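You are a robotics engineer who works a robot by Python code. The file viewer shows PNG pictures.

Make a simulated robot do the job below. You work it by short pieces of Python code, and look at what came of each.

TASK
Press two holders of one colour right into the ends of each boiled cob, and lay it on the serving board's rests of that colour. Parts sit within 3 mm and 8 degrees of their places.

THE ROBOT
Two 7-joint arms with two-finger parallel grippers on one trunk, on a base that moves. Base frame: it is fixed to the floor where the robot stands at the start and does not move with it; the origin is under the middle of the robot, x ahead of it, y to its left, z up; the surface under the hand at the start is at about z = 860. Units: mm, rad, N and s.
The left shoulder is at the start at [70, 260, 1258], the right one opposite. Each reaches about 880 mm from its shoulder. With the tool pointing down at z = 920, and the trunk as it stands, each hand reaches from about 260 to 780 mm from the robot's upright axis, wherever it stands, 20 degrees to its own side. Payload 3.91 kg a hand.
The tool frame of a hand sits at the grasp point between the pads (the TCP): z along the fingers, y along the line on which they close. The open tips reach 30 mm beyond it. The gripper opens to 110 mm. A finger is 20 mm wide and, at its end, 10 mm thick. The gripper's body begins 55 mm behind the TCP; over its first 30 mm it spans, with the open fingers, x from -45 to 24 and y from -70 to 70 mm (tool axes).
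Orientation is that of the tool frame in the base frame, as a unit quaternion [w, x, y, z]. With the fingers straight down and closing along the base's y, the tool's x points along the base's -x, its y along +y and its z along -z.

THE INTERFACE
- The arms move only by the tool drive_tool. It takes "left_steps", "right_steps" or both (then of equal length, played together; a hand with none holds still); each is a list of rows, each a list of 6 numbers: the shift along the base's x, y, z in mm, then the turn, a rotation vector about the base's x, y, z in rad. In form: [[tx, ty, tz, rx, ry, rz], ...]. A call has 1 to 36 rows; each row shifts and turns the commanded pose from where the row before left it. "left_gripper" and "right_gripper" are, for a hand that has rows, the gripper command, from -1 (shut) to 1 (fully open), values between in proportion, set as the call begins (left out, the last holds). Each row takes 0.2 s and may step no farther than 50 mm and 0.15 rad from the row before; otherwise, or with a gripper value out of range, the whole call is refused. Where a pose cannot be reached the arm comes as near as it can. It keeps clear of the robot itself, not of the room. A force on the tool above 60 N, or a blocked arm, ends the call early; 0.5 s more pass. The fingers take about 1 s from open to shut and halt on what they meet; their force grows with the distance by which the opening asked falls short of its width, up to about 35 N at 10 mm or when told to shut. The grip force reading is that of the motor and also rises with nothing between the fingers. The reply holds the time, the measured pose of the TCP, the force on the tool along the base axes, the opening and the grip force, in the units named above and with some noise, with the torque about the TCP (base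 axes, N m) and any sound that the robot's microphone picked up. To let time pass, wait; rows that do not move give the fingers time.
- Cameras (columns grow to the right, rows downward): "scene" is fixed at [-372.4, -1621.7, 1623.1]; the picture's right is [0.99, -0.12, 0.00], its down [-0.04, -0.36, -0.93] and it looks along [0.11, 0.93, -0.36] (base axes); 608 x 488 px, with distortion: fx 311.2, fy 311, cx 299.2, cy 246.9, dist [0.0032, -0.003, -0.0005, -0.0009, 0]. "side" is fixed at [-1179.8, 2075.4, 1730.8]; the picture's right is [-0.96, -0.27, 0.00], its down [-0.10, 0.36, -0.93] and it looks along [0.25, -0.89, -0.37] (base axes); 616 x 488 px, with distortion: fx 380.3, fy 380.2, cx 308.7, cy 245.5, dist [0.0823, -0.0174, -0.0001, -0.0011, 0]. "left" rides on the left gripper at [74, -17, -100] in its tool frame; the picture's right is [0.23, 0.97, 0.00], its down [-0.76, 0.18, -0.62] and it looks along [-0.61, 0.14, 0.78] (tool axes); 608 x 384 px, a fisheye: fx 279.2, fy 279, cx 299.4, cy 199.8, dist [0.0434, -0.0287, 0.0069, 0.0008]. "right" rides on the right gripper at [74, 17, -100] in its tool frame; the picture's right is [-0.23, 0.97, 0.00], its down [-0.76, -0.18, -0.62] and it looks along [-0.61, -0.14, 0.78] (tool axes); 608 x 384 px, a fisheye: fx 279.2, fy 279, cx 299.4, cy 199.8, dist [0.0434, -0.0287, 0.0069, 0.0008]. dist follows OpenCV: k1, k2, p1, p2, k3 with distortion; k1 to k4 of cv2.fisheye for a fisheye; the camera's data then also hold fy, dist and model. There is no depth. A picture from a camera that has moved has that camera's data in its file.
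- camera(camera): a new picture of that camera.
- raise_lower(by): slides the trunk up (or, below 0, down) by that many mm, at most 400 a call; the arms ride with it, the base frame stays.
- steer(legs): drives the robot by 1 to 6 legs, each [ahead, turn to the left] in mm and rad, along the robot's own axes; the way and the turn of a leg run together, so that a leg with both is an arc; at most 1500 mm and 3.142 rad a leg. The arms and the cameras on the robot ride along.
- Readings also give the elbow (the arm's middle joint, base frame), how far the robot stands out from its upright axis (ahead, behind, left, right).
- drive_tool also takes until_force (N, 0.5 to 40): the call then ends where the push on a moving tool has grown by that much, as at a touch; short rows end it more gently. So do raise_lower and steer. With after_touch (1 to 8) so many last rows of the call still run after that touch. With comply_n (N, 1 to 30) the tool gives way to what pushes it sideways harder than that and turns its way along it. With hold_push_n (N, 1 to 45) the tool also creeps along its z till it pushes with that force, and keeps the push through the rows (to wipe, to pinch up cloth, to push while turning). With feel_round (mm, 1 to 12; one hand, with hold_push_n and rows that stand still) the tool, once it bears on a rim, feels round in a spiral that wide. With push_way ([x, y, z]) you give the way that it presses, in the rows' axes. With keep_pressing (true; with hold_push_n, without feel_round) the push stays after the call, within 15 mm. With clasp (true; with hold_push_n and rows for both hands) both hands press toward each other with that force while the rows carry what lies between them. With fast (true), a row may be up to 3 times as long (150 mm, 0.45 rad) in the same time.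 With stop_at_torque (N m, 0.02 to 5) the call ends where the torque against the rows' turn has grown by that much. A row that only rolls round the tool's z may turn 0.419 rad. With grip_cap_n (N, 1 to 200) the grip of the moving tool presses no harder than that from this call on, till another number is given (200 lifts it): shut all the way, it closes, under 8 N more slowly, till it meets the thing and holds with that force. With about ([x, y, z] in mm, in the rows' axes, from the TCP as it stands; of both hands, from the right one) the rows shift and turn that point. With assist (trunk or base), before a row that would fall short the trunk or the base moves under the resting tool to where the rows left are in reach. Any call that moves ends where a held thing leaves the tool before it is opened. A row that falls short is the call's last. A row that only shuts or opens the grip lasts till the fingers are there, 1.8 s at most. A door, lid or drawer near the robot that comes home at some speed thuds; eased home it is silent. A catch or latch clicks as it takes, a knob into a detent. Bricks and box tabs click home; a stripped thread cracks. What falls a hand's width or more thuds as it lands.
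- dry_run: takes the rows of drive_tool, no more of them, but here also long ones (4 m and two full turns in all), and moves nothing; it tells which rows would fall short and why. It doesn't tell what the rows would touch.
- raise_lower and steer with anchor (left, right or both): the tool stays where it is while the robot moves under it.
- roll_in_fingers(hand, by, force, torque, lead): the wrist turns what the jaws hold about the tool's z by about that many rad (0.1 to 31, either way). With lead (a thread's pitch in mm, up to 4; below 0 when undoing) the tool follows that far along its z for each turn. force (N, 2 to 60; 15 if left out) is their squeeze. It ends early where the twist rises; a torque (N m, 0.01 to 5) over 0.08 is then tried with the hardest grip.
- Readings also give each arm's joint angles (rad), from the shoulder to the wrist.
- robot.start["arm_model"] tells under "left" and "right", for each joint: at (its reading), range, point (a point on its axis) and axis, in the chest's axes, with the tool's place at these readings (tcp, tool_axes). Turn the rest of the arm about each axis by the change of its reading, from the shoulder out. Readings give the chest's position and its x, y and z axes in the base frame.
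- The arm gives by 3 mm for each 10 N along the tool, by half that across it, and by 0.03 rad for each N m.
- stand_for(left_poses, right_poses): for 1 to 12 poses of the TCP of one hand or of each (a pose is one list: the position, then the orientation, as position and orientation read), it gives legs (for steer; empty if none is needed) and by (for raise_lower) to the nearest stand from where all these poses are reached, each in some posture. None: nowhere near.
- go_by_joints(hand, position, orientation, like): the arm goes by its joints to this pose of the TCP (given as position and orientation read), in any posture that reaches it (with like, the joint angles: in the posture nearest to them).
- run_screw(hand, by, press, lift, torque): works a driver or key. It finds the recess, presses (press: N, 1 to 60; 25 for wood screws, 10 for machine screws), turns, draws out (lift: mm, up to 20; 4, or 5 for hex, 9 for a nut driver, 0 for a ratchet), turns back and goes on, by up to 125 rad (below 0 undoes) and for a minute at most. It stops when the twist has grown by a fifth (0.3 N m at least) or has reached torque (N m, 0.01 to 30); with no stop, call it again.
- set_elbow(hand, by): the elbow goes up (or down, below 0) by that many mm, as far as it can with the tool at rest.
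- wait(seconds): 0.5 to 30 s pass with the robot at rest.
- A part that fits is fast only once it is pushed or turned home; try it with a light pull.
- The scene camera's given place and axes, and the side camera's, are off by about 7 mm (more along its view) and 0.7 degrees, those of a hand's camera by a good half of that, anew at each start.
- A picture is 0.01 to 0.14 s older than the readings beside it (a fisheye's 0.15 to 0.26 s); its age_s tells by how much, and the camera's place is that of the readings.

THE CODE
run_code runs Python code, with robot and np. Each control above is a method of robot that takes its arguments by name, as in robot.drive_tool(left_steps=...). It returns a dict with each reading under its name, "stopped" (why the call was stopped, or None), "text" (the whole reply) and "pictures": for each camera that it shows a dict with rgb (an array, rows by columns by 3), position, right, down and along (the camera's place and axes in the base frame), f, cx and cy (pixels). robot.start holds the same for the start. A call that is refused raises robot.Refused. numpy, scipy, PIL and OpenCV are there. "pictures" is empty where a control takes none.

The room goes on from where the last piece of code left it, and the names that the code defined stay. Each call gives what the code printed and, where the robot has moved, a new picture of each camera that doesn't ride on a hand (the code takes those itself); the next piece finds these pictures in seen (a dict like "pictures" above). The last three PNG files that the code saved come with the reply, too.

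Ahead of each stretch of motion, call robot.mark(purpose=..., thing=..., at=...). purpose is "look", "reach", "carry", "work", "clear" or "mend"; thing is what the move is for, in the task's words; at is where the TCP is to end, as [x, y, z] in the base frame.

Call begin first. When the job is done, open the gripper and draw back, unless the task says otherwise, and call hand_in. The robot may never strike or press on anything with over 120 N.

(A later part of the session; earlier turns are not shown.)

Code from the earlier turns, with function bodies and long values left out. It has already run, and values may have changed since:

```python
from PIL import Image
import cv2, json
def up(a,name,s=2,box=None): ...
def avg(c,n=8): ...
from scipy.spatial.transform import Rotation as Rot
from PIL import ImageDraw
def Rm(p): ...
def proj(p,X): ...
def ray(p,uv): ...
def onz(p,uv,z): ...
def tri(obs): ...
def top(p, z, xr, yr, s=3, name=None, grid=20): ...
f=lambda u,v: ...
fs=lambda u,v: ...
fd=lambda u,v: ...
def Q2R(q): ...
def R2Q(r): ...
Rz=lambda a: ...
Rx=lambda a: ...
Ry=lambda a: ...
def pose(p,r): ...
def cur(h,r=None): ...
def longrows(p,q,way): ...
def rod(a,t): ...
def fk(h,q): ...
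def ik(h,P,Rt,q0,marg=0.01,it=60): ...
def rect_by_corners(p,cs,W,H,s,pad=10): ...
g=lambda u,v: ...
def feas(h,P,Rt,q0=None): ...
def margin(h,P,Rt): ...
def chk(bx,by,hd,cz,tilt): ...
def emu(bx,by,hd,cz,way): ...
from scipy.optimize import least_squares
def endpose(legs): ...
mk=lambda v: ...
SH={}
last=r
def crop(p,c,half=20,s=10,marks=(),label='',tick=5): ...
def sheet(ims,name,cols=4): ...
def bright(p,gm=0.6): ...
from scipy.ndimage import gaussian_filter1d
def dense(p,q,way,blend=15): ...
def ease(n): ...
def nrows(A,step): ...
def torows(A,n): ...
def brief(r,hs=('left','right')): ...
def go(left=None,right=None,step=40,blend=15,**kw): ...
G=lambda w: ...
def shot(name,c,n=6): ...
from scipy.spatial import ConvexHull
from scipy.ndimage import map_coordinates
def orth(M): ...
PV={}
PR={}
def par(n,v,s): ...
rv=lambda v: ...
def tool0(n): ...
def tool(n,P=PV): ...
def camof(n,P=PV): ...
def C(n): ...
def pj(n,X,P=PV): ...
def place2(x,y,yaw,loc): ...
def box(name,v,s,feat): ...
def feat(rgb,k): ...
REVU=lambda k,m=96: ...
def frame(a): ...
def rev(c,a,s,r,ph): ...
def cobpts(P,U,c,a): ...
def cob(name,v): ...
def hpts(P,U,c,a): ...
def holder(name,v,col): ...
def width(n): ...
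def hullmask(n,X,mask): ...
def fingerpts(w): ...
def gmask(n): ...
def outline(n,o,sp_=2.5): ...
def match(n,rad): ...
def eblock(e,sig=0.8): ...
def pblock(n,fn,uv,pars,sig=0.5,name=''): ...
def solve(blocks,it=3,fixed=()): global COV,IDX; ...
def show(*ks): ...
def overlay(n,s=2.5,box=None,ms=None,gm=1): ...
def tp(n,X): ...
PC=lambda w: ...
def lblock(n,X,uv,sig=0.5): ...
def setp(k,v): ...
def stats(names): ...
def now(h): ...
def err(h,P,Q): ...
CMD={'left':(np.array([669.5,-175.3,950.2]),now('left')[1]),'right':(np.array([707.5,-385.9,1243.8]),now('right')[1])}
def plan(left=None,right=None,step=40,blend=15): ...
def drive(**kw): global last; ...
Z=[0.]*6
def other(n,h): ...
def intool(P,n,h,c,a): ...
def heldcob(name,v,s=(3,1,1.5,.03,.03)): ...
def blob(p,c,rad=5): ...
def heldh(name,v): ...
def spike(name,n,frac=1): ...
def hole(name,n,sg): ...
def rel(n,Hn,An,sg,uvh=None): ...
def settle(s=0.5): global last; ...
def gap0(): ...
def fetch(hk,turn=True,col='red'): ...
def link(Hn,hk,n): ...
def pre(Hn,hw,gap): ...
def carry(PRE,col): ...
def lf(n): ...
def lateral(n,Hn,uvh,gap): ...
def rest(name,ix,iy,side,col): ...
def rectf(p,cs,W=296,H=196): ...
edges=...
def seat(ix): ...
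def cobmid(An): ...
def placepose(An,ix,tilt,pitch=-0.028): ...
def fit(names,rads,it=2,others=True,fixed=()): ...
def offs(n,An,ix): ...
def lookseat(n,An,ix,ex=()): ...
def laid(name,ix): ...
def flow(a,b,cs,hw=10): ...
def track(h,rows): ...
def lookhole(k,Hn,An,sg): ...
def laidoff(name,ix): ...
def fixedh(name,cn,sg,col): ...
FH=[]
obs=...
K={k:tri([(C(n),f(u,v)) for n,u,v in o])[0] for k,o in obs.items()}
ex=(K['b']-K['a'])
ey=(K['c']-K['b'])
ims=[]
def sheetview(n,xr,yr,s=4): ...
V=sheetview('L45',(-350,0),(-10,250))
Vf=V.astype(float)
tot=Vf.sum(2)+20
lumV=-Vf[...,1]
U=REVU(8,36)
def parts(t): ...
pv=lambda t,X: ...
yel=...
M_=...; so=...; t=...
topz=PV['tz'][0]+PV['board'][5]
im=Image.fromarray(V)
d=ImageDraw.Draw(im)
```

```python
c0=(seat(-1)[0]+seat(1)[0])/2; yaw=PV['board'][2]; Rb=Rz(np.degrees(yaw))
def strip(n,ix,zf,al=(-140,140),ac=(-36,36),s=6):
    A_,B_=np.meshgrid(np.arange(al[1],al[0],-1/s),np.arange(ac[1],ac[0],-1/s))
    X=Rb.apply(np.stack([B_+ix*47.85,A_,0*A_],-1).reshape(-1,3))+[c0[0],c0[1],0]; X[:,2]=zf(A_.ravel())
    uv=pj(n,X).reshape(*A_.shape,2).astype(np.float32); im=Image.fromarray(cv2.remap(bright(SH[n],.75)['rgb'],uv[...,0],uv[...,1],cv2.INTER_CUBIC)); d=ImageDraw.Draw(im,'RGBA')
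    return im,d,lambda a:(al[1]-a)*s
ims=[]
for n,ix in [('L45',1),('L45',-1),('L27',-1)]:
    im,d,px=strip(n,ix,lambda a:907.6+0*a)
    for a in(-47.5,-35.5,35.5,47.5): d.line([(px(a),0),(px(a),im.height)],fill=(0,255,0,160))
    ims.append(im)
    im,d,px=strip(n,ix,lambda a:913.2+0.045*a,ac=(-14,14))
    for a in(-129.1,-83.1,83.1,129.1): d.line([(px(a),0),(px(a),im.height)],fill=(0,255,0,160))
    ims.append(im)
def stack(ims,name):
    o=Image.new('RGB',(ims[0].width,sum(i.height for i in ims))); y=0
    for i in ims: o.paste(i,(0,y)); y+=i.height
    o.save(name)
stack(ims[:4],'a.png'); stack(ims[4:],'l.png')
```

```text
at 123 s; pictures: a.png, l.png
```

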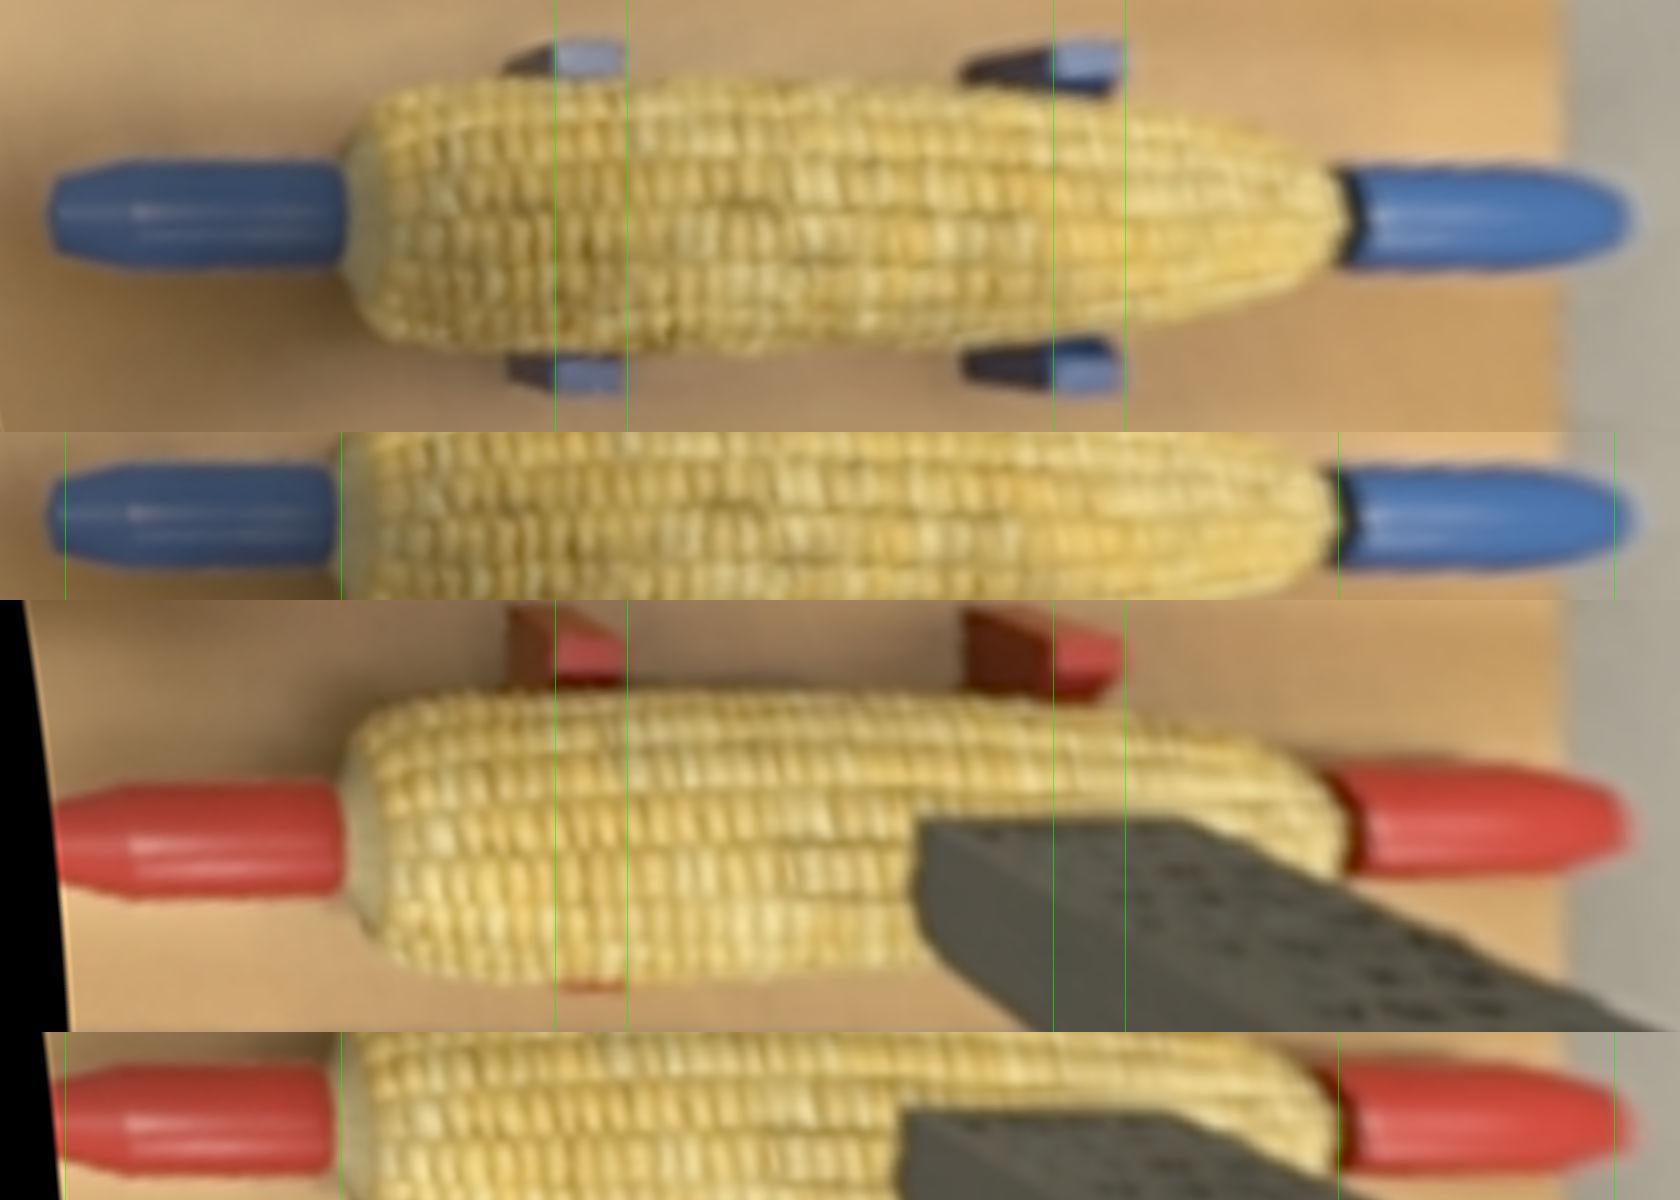

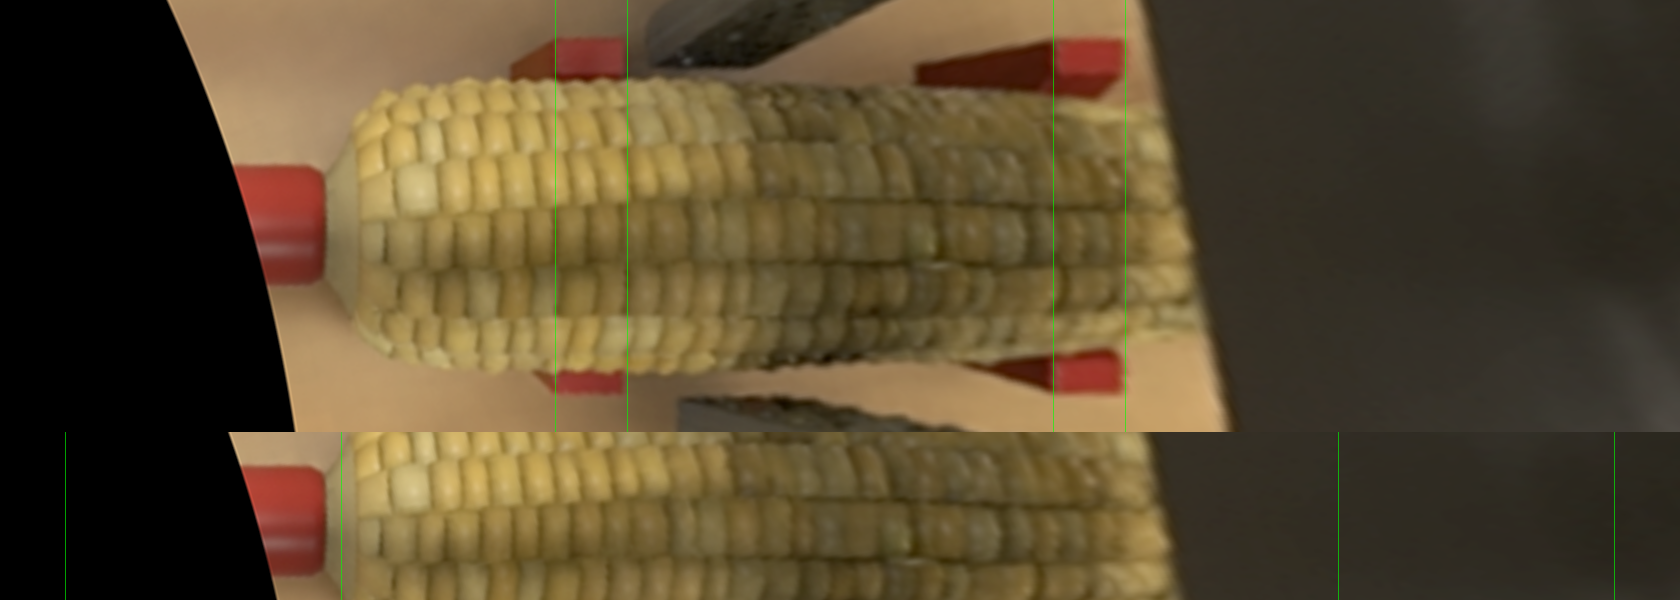

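```python
QB=Q2R([-0.018,0.676,0.737,0.017]); PB=np.array([573.2,121.7,930.0])
robot.mark(purpose='mend',thing='cob with blue holders, centring it on its rests',at=PB.tolist())
CMD['left']=(np.array([574.8,169.8,1100.4]),CMD['left'][1])
go(left=[(PB+[0,0,75],QB),(PB+[0,0,42],QB)],left_gripper=G(62),step=32,blend=10)
e=np.array(last['left_position'])-(PB+[0,0,42]); print(e); assert np.abs(e).max()<4.5
r=go(left=[(PB,QB)],step=14,until_force=5); assert not r['stopped']
e=np.array(last['left_position'])-PB; print(e)
drive(left_steps=[[float(-0.7*e[0]),0,0,0,0,0]],left_gripper=-1)
if last['left_grasp_force']<25: drive(left_steps=[Z]*3)
def along(n,ix,An,oth):
    lookseat(n,An,ix,[oth]); ims=[]
    im,d,px=strip(n,ix,lambda a:907.6+0*a,al=(-60,100),s=10); a=np.array(im).astype(float)
    for v in(-47.5,-35.5,35.5,47.5): d.line([(px(v),0),(px(v),im.height)],fill=(0,255,0,200))
    ims.append(im)
    im,d,px=strip(n,ix,lambda a:913.2+0.045*a,al=(-60,100),ac=(-14,14),s=10); a=np.array(im).astype(float)[100:180].mean(0)
    s=(a[:,2]-a[:,0]) if ix>0 else (a[:,0]-1.3*a[:,1]); g_=np.gradient(gaussian_filter1d(s,3)); k=90+g_[90:260].argmin(); off=100-k/10-83.1
    d.line([(px(83.1),0),(px(83.1),im.height)],fill=(0,255,0,200)); ims.append(im); stack(ims,'a.png'); print(n,'lengthwise offset',round(off,2)); return off
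off=along('L46',1,'B','cobR')
```

```text
t 124.9 stopped None chest z 1343.4 {"left joints allow a turn about the tool's z of": [4.712, -1.047]}
  left [574.0, 121.7, 975.3] [-0.018, 0.676, 0.737, 0.017] F [0.3, -0.3, -0.8] T [-0.03, 0.02, -0.01] w 62.1 g 0.1 q [ 1.66  0.42 -2.23  2.35 -1.09 -0.34  1.84]
  right [653.8, -289.1, 1050.6] [0.001, 0.0, 0.707, 0.708] F [0.0, -1.3, 0.8] T [-0.01, -0.01, 0.01] w 109.7 g 0.1 q [ 0.59  1.09 -1.22  1.91 -0.17  0.72  2.36]
[0.8 0.  3.3]
t 127.1 stopped None chest z 1342.1 {"left joints allow a turn about the tool's z of": [4.712, -1.222]}
  left [571.8, 122.3, 929.9] [-0.019, 0.676, 0.737, 0.017] F [0.7, 1.0, 0.3] T [-0.02, 0.02, 0.0] w 62.1 g 0.1 q [ 1.52  0.45 -2.2   2.25 -1.12 -0.42  1.75]
  right [654.0, -288.6, 1050.7] [0.001, 0.0, 0.707, 0.708] F [0.0, 0.0, 0.6] T [0.01, 0.02, -0.01] w 109.7 g 0.1 q [ 0.59  1.09 -1.22  1.91 -0.17  0.72  2.36]
[-1.4  0.6 -0.1]
t 128.8 stopped None chest z 1342.1 {"left joints allow a turn about the tool's z of": [4.712, -1.222]}
  left [573.9, 120.9, 930.1] [-0.019, 0.676, 0.737, 0.017] F [-0.5, 0.3, 0.7] T [0.03, -0.01, 0.0] w 41.9 g 34.6 q [ 1.52  0.45 -2.19  2.25 -1.12 -0.42  1.75]
  right [654.0, -288.3, 1049.3] [0.001, 0.0, 0.707, 0.708] F [-1.0, 0.1, 0.8] T [0.02, -0.02, -0.01] w 109.7 g 0.0 q [ 0.59  1.09 -1.22  1.91 -0.17  0.72  2.36]
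s_L46 [1.42, 0.329, -0.853, -0.001, 0.002, 0.001] +- [0.234, 0.301, 0.272, 0.002, 0.002, 0.001]
L46 cob middle - seat: base [ 0.84 -0.38 -2.51] board axes [ 0.8  -0.45 -2.51] axis [-0.005, -1.0, -0.033]
L46 lengthwise offset 2.0
at 129 s; pictures: scene, side, a.png
```

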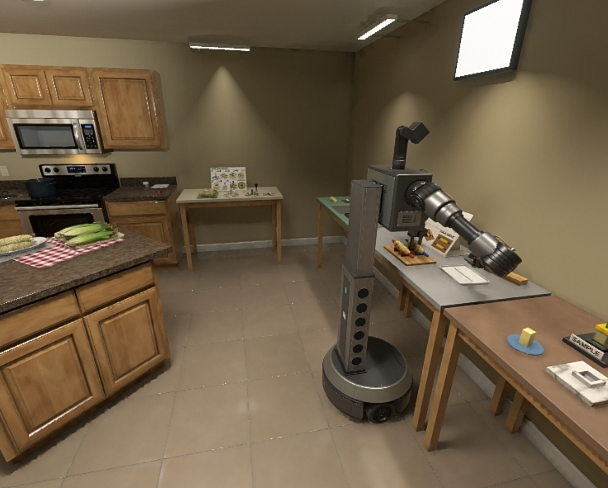

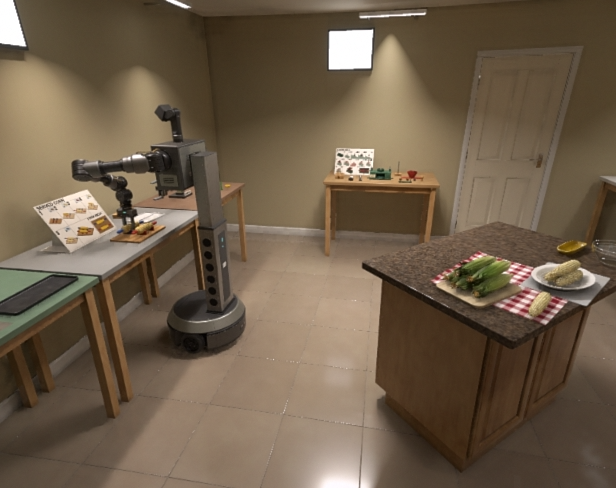

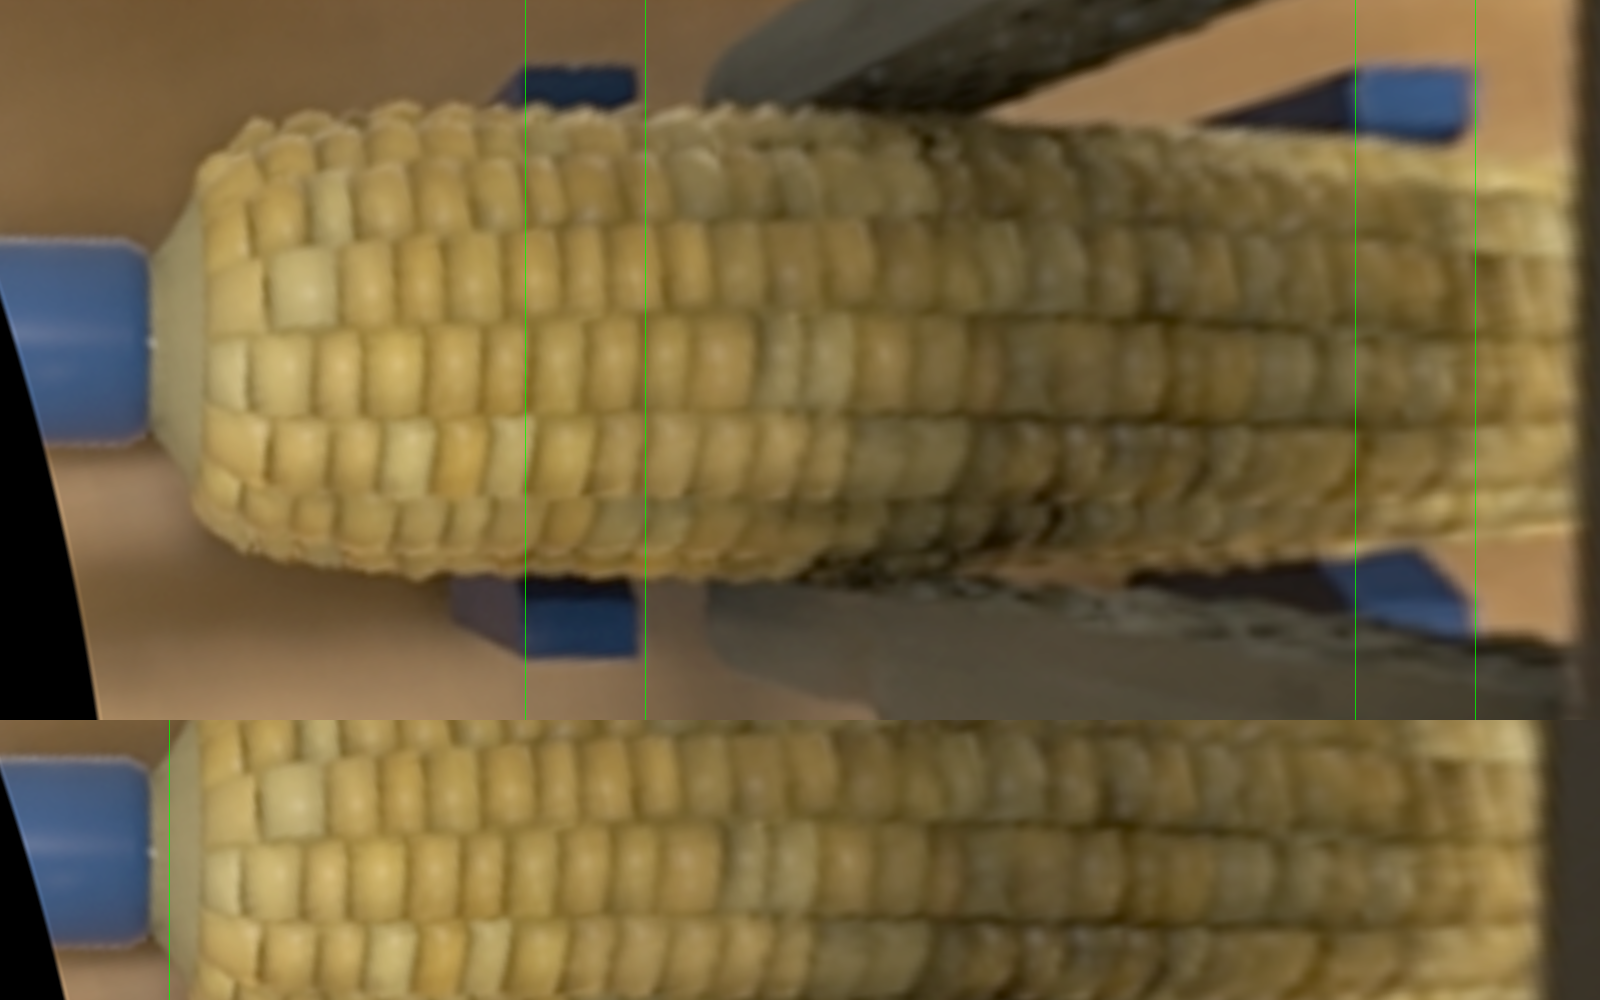

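```python
drive(left_steps=[[0.0,-1.9,0.4,0,0,0]]+[Z]*3)
off=along('L47',1,'B','cobR')
```

```text
t 129.7 stopped None chest z 1342.1 {'left_mean force': [0.16, -0.11, -0.25], 'right_mean force': [-0.05, 0.08, -0.17], "left joints allow a turn about the tool's z of": [4.712, -1.222]}
  left [573.8, 120.7, 931.3] [-0.019, 0.676, 0.737, 0.017] F [0.1, -0.9, 0.2] T [-0.02, -0.03, 0.01] w 41.9 g 34.2 q [ 1.52  0.44 -2.19  2.25 -1.13 -0.41  1.76]
  right [654.0, -288.2, 1049.3] [0.001, 0.0, 0.707, 0.708] F [0.2, -0.7, 0.2] T [0.01, 0.02, 0.02] w 109.7 g 0.0 q [ 0.59  1.09 -1.22  1.91 -0.17  0.72  2.36]
s_L47 [0.603, -0.24, -1.093, -0.002, 0.002, -0.001] +- [0.233, 0.297, 0.271, 0.002, 0.002, 0.001]
L47 cob middle - seat: base [ 1.15 -1.24 -0.97] board axes [ 1.04 -1.34 -0.97] axis [-0.005, -1.0, -0.033]
L47 lengthwise offset 1.1
at 130 s; pictures: scene, side, a.png
```

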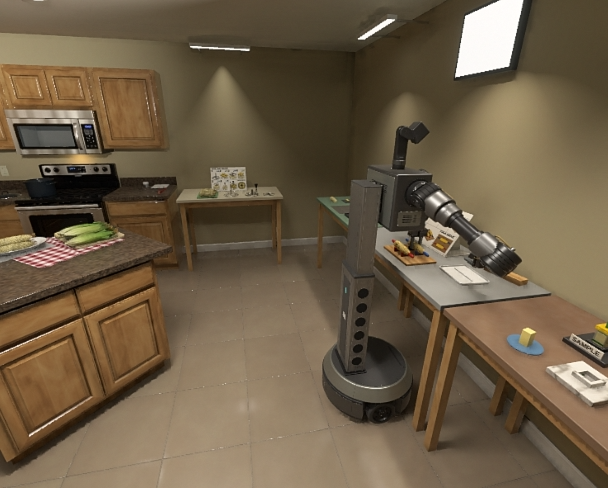

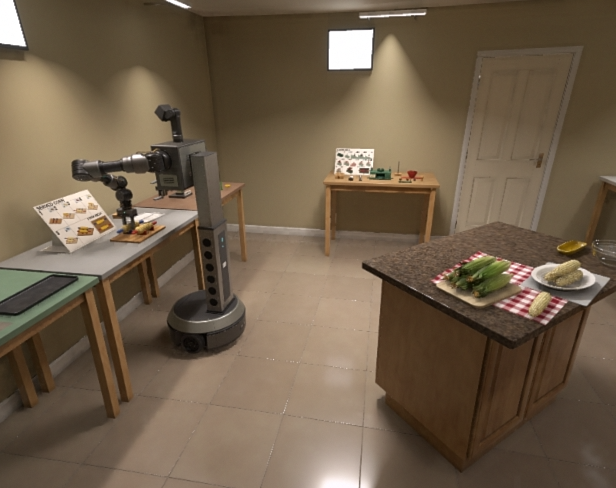

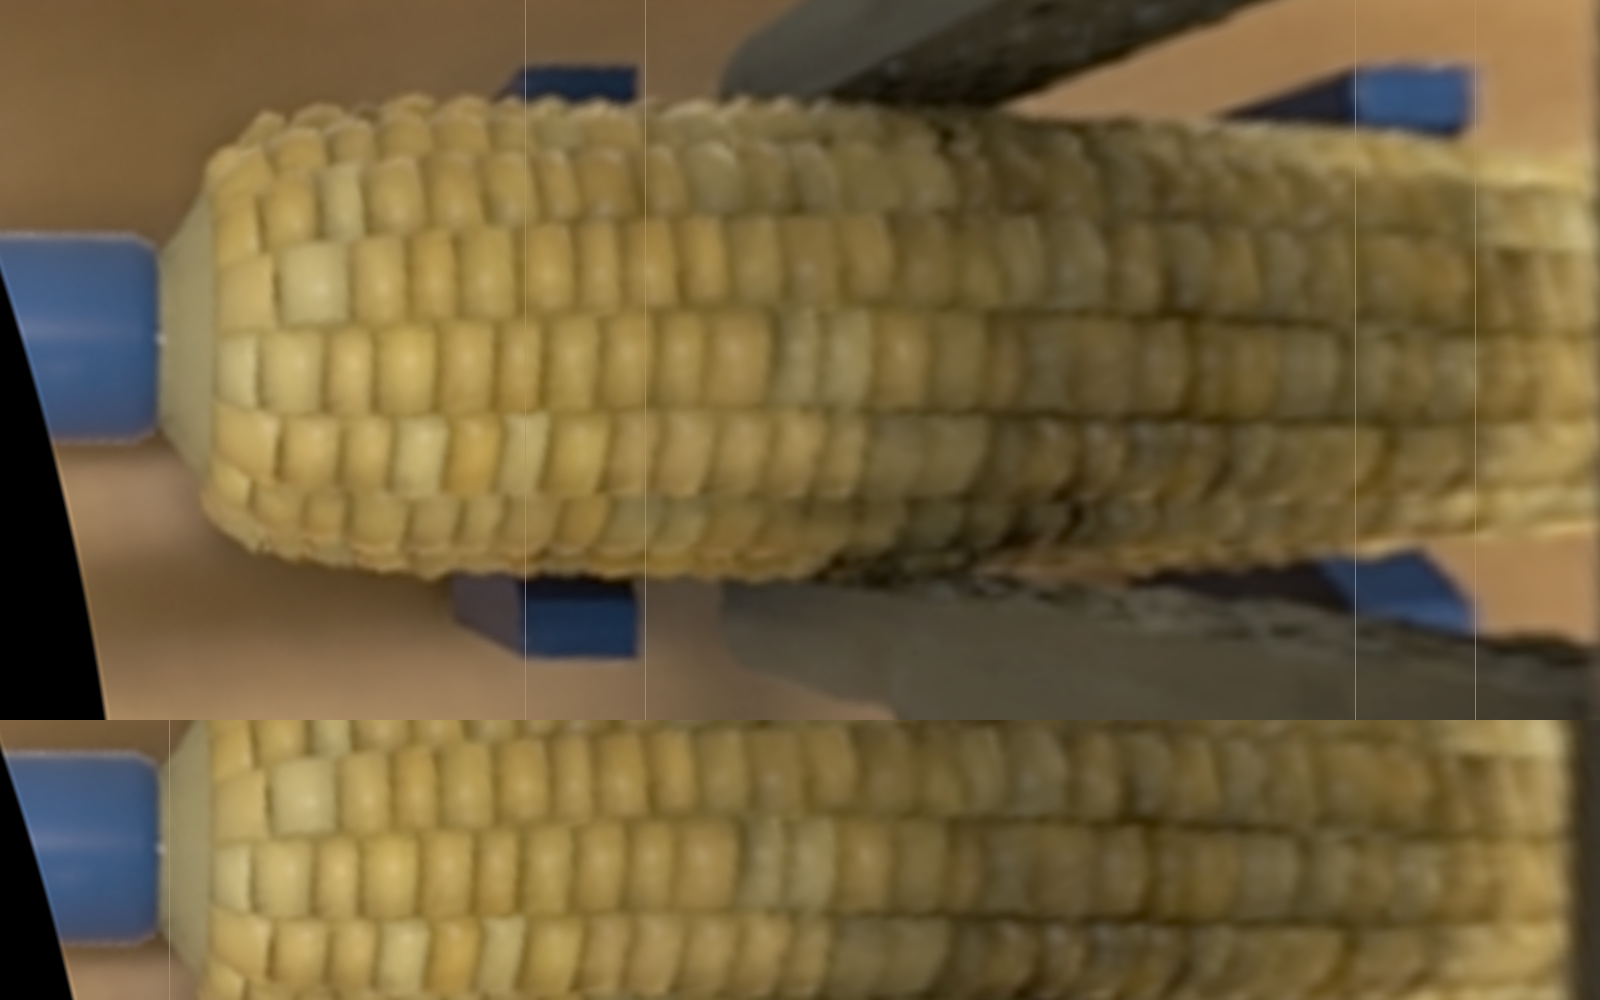

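```python
drive(left_steps=[[-0.5,-0.9,-0.5,0,0,0],Z])
drive(left_steps=[[0,0,-0.1,0,0,0]],left_gripper=G(62)); settle()
off=along('L48',1,'B','cobR')
```

```text
t 130.3 stopped None chest z 1342.1 {"left joints allow a turn about the tool's z of": [4.712, -1.222]}
  left [572.6, 119.3, 929.7] [-0.019, 0.675, 0.737, 0.017] F [1.3, -0.3, -0.8] T [0.01, 0.02, -0.01] w 41.9 g 34.6 q [ 1.51  0.44 -2.19  2.24 -1.13 -0.42  1.76]
  right [654.1, -288.3, 1049.3] [0.001, 0.0, 0.707, 0.708] F [-0.2, -0.1, 0.7] T [0.02, -0.03, -0.02] w 109.7 g 0.0 q [ 0.59  1.09 -1.22  1.91 -0.17  0.72  2.36]
t 131.3 stopped None chest z 1342.1 {"left joints allow a turn about the tool's z of": [4.712, -1.222]}
  left [573.1, 119.2, 930.2] [-0.019, 0.676, 0.737, 0.017] F [0.6, 0.6, -0.5] T [-0.01, 0.0, -0.01] w 62.0 g 0.1 q [ 1.52  0.44 -2.19  2.24 -1.13 -0.42  1.76]
  right [654.0, -288.3, 1049.3] [0.001, 0.0, 0.707, 0.708] F [0.1, -0.3, 0.0] T [0.04, 0.0, 0.0] w 109.7 g 0.1 q [ 0.59  1.09 -1.22  1.91 -0.17  0.72  2.36]
t 131.8 stopped None chest z 1342.1 {'left_mean force': [0.27, -0.15, 0.34], 'right_mean force': [0.16, 0.17, 0.06]}
  left [573.0, 119.2, 930.2] [-0.02, 0.675, 0.737, 0.017] F [-0.3, 0.4, 0.2] T [0.0, -0.01, -0.01] w 62.0 g 0.1 q [ 1.52  0.44 -2.19  2.24 -1.13 -0.42  1.76]
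  right [653.9, -288.3, 1049.3] [0.001, 0.0, 0.707, 0.708] F [-0.3, -0.1, 0.0] T [0.0, 0.02, 0.01] w 109.7 g 0.0 q [ 0.59  1.09 -1.22  1.91 -0.17  0.72  2.36]
s_L48 [0.722, 0.156, -1.36, -0.0, 0.001, -0.0] +- [0.228, 0.291, 0.269, 0.002, 0.002, 0.001]
L48 cob middle - seat: base [ 0.73 -2.67 -1.84] board axes [ 0.49 -2.72 -1.84] axis [-0.005, -1.0, -0.031]
L48 lengthwise offset 0.1
at 132 s; pictures: scene, side, a.png
```

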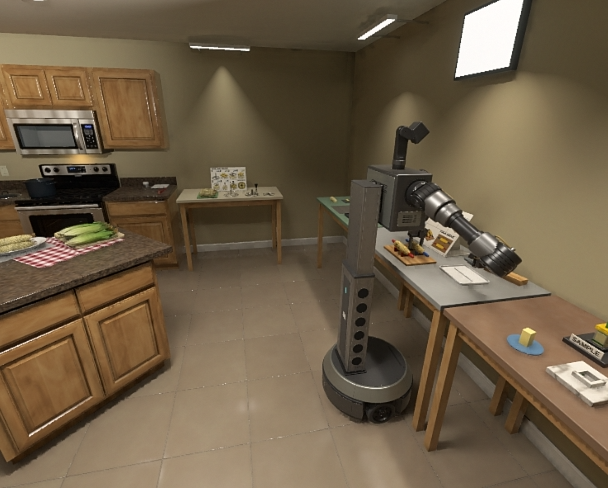

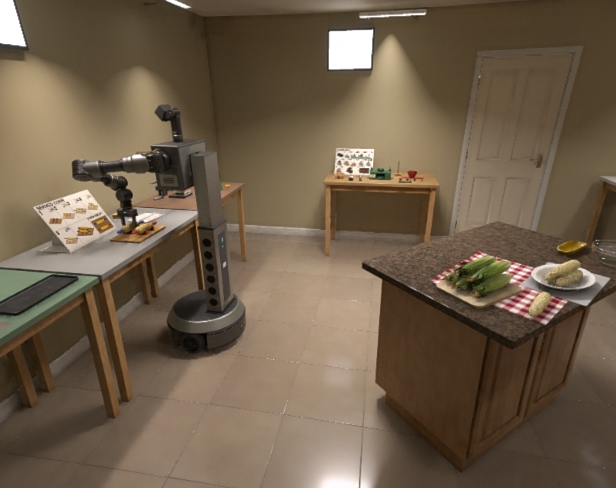

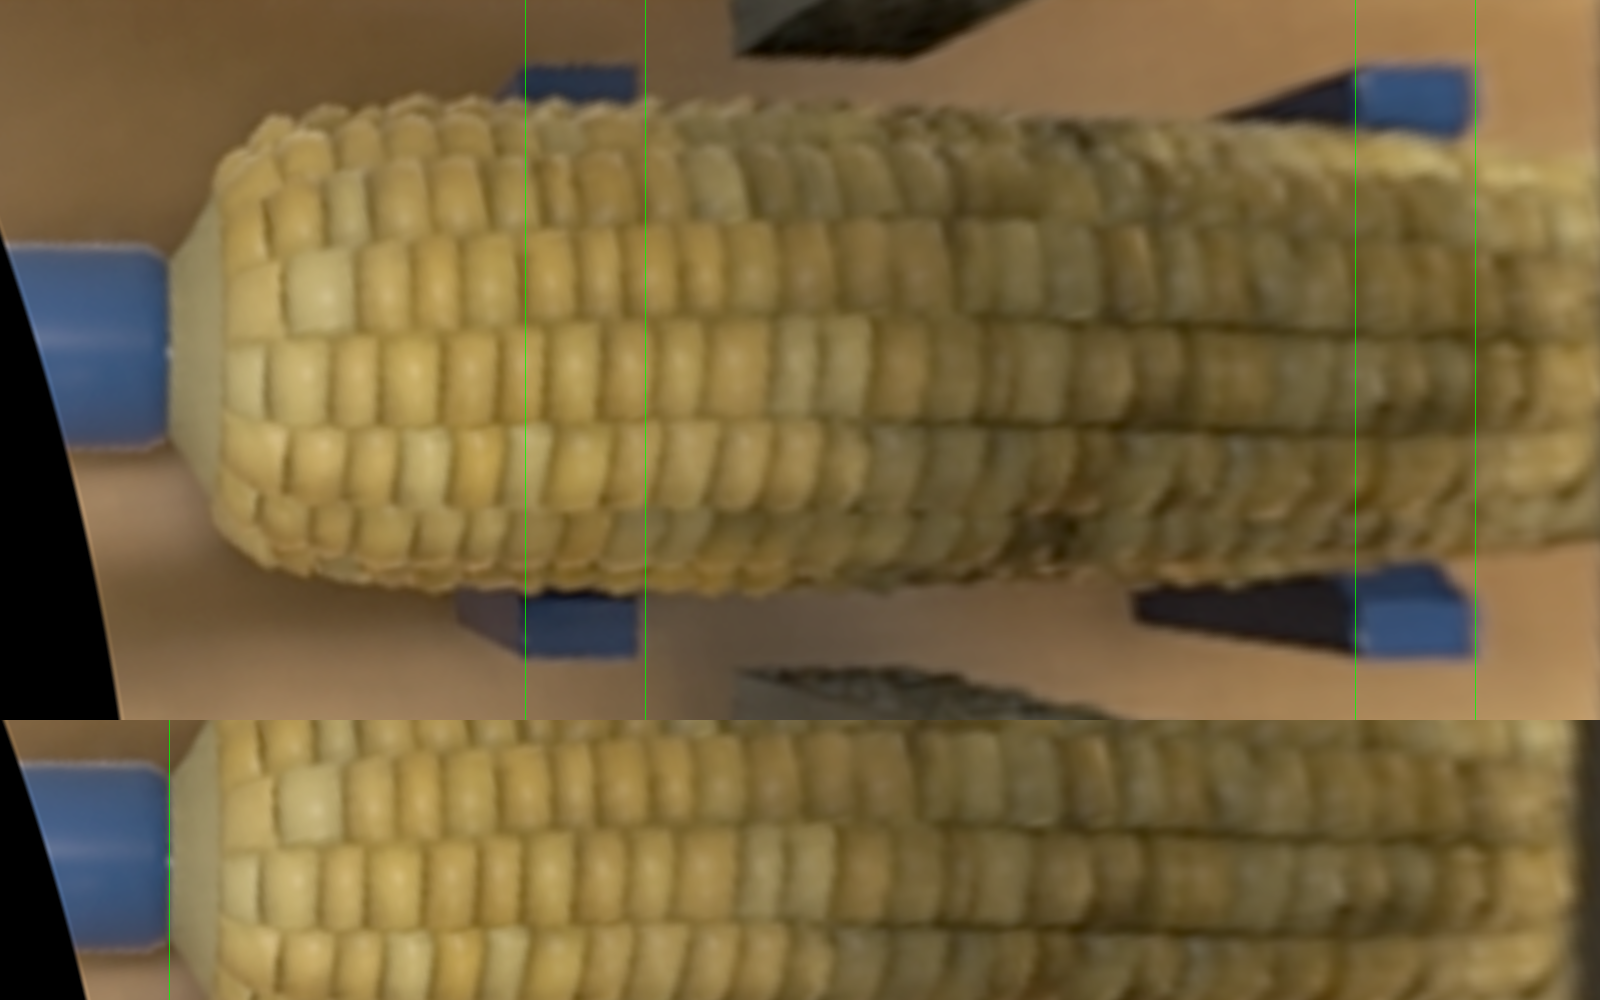

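```python
PV['cobB'][1]-=2
Q0=Q2R([-0.075,0.673,0.734,-0.05]); P0_=np.array([479.6,112.2,929.8]); ctr=P0_+Q0.apply([0,0,16.5]); dR=Rot.from_rotvec(np.radians(4)*Rb.apply([0,1,0]))
QR=dR*Q0; PRd=ctr-QR.apply([0,0,16.5]); zt=QR.apply([0,0,1]); print(PRd)
p,q=CMD['left']; print(p)
robot.mark(purpose='mend',thing='cob with red holders, centring it on its rests',at=PRd.tolist())
go(left=[(p+[0,0,66],q),(PRd-70*zt,QR),(PRd-48*zt,QR)],step=30,blend=8)
e=np.array(last['left_position'])-(PRd-48*zt); print(e); assert np.abs(e).max()<4.5
r=go(left=[(PRd,QR)],step=14,until_force=5); assert not r['stopped']
e=np.array(last['left_position'])-PRd; print(e)
drive(left_steps=[[float(-0.5*e[0]),0,0,0,0,0]],left_gripper=-1)
if last['left_grasp_force']<25: drive(left_steps=[Z]*3)
off=along('L49',-1,'A','cobB')
```

```text
[480.72 112.3  929.56]
[573.68 118.9  929.8 ]
t 133.7 stopped None chest z 1342.9 {"left joints allow a turn about the tool's z of": [4.887, -1.047]}
  left [491.8, 111.9, 977.1] [-0.099, 0.671, 0.731, -0.074] F [0.4, 0.3, 0.5] T [0.01, 0.0, -0.01] w 62.0 g 0.0 q [ 1.58  0.44 -2.15  2.45 -1.12 -0.19  1.94]
  right [654.0, -288.0, 1049.3] [0.001, 0.0, 0.707, 0.708] F [0.0, -0.5, -0.3] T [0.0, -0.04, -0.01] w 109.7 g 0.0 q [ 0.59  1.09 -1.22  1.91 -0.17  0.72  2.36]
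[-0.7   0.64  1.02]
t 136.1 stopped None chest z 1342.9 {"left joints allow a turn about the tool's z of": [4.887, -1.047]}
  left [480.1, 112.6, 931.1] [-0.099, 0.671, 0.731, -0.074] F [0.3, -0.6, 0.7] T [0.01, -0.02, 0.02] w 62.0 g 0.0 q [ 1.44  0.44 -2.19  2.37 -1.12 -0.31  1.87]
  right [654.0, -288.3, 1049.3] [0.001, 0.0, 0.707, 0.708] F [0.3, -1.0, -0.5] T [-0.04, 0.02, 0.01] w 109.7 g 0.1 q [ 0.59  1.09 -1.22  1.91 -0.17  0.72  2.36]
[-0.62  0.3   1.54]
t 137.2 stopped None chest z 1342.9 {"left joints allow a turn about the tool's z of": [4.887, -1.047]}
  left [480.5, 111.8, 930.6] [-0.098, 0.67, 0.732, -0.074] F [1.8, -0.5, 0.3] T [0.0, -0.07, 0.0] w 42.0 g 34.6 q [ 1.44  0.44 -2.19  2.37 -1.12 -0.32  1.87]
  right [654.2, -288.4, 1049.2] [0.001, 0.0, 0.707, 0.708] F [0.2, -0.6, -1.0] T [-0.01, 0.01, 0.01] w 109.7 g 0.1 q [ 0.59  1.09 -1.22  1.91 -0.17  0.72  2.36]
s_L49 [-0.052, -0.206, 0.06, 0.001, -0.003, -0.001] +- [0.259, 0.305, 0.265, 0.002, 0.001, 0.001]
L49 cob middle - seat: base [-0.87 -0.68 -0.23] board axes [-0.93 -0.6  -0.23] axis [-0.003, -1.0, -0.028]
L49 lengthwise offset 3.0
at 137 s; pictures: scene, side, a.png
```

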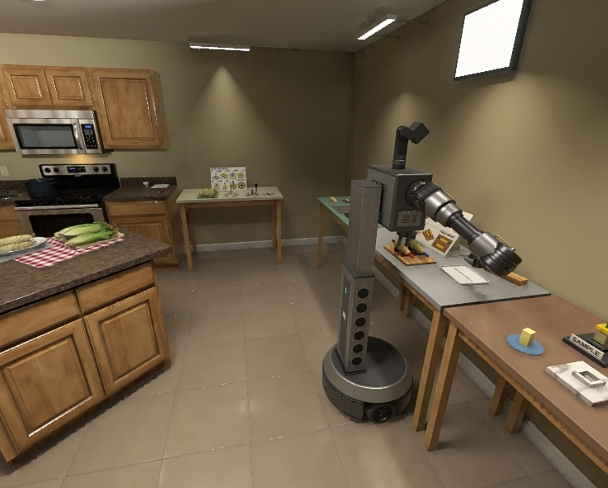

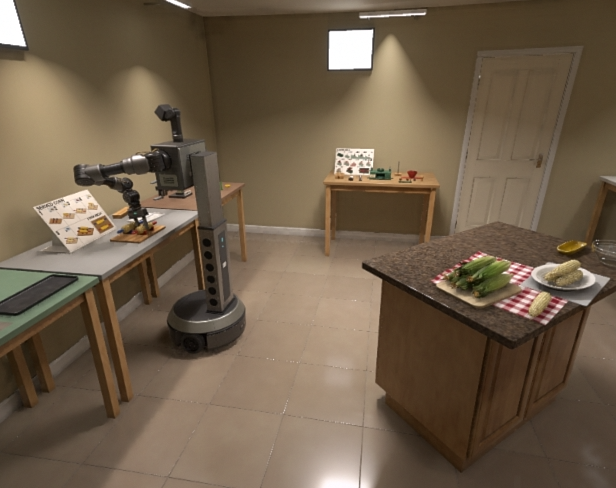

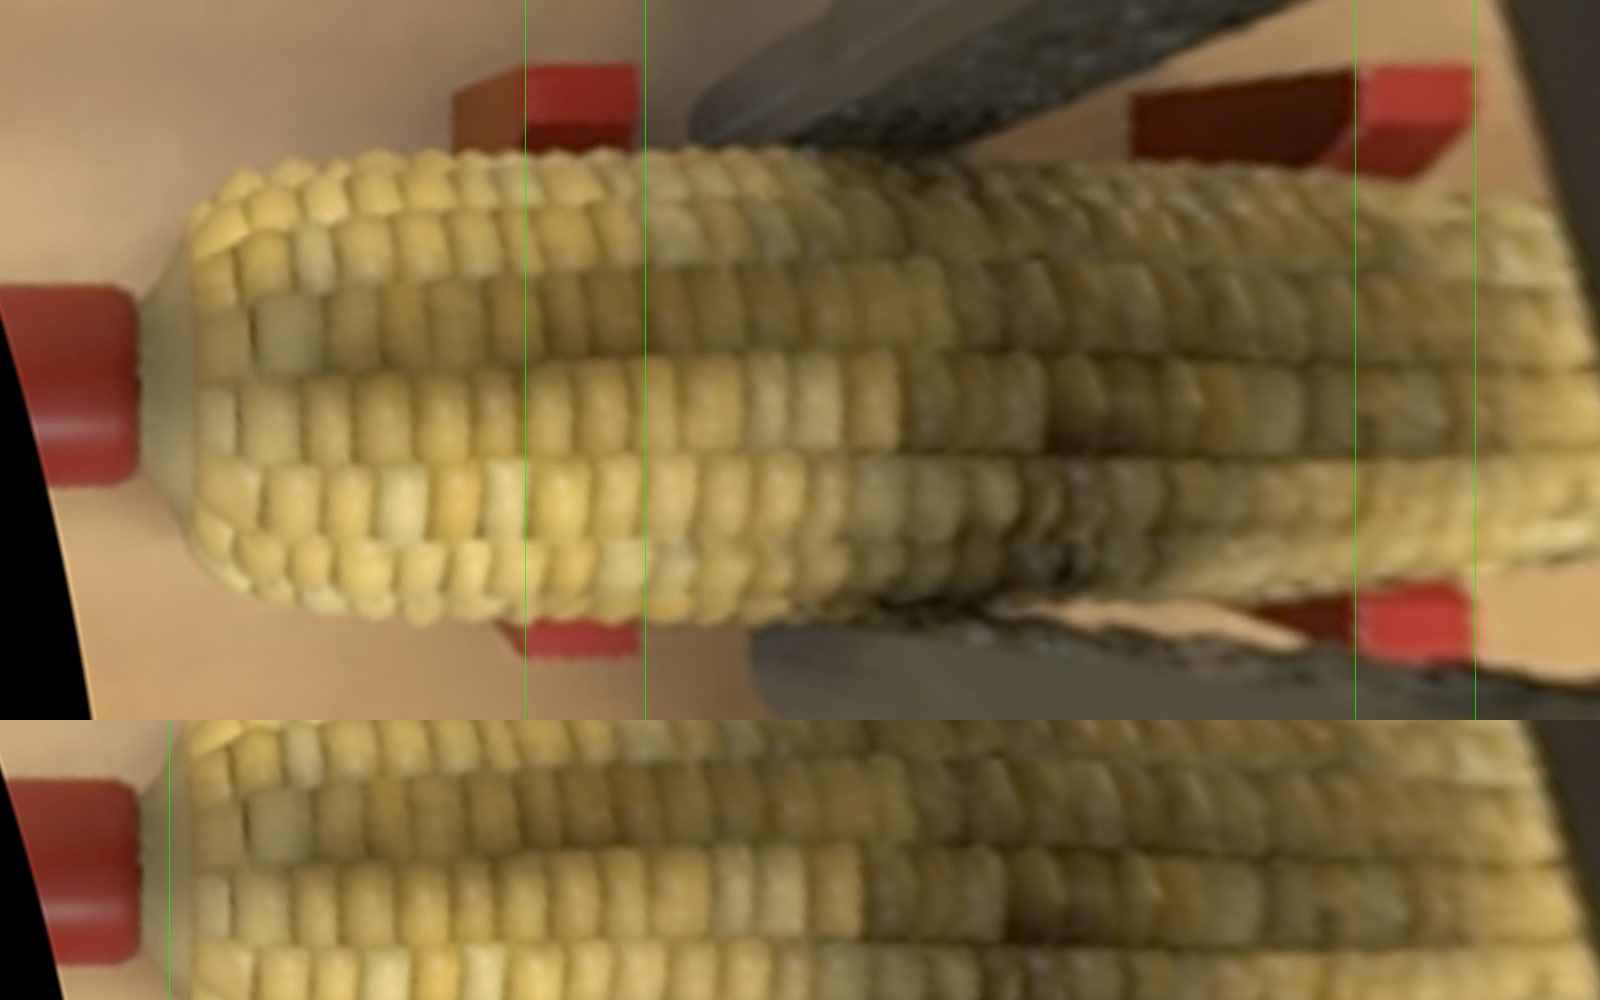

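```python
drive(left_steps=[[0.4,-1.2,0.6,0,0,0],[0.2,-2.1,0,0,0,0]]+[Z]*3)
off=along('L50',-1,'A','cobB')
```

```text
t 138.3 stopped None chest z 1342.9 {'left_mean force': [1.26, 1.04, -0.49], 'right_mean force': [-0.11, 0.1, 0.04], "left joints allow a turn about the tool's z of": [4.887, -1.047]}
  left [480.3, 109.5, 930.6] [-0.098, 0.67, 0.732, -0.075] F [0.8, 1.4, 0.5] T [-0.04, -0.04, 0.02] w 42.0 g 34.4 q [ 1.44  0.43 -2.19  2.37 -1.12 -0.31  1.87]
  right [654.1, -288.2, 1049.3] [0.001, 0.0, 0.707, 0.708] F [-0.1, -0.3, -0.6] T [-0.02, 0.0, -0.01] w 109.7 g 0.1 q [ 0.59  1.09 -1.22  1.91 -0.17  0.72  2.36]
s_L50 [-0.235, 0.245, -0.523, 0.001, -0.002, 0.0] +- [0.256, 0.301, 0.261, 0.002, 0.001, 0.001]
L50 cob middle - seat: base [-0.96 -3.22  0.05] board axes [-1.23 -3.12  0.05] axis [-0.002, -1.0, -0.028]
L50 lengthwise offset 0.5
at 138 s; pictures: scene, side, a.png
```

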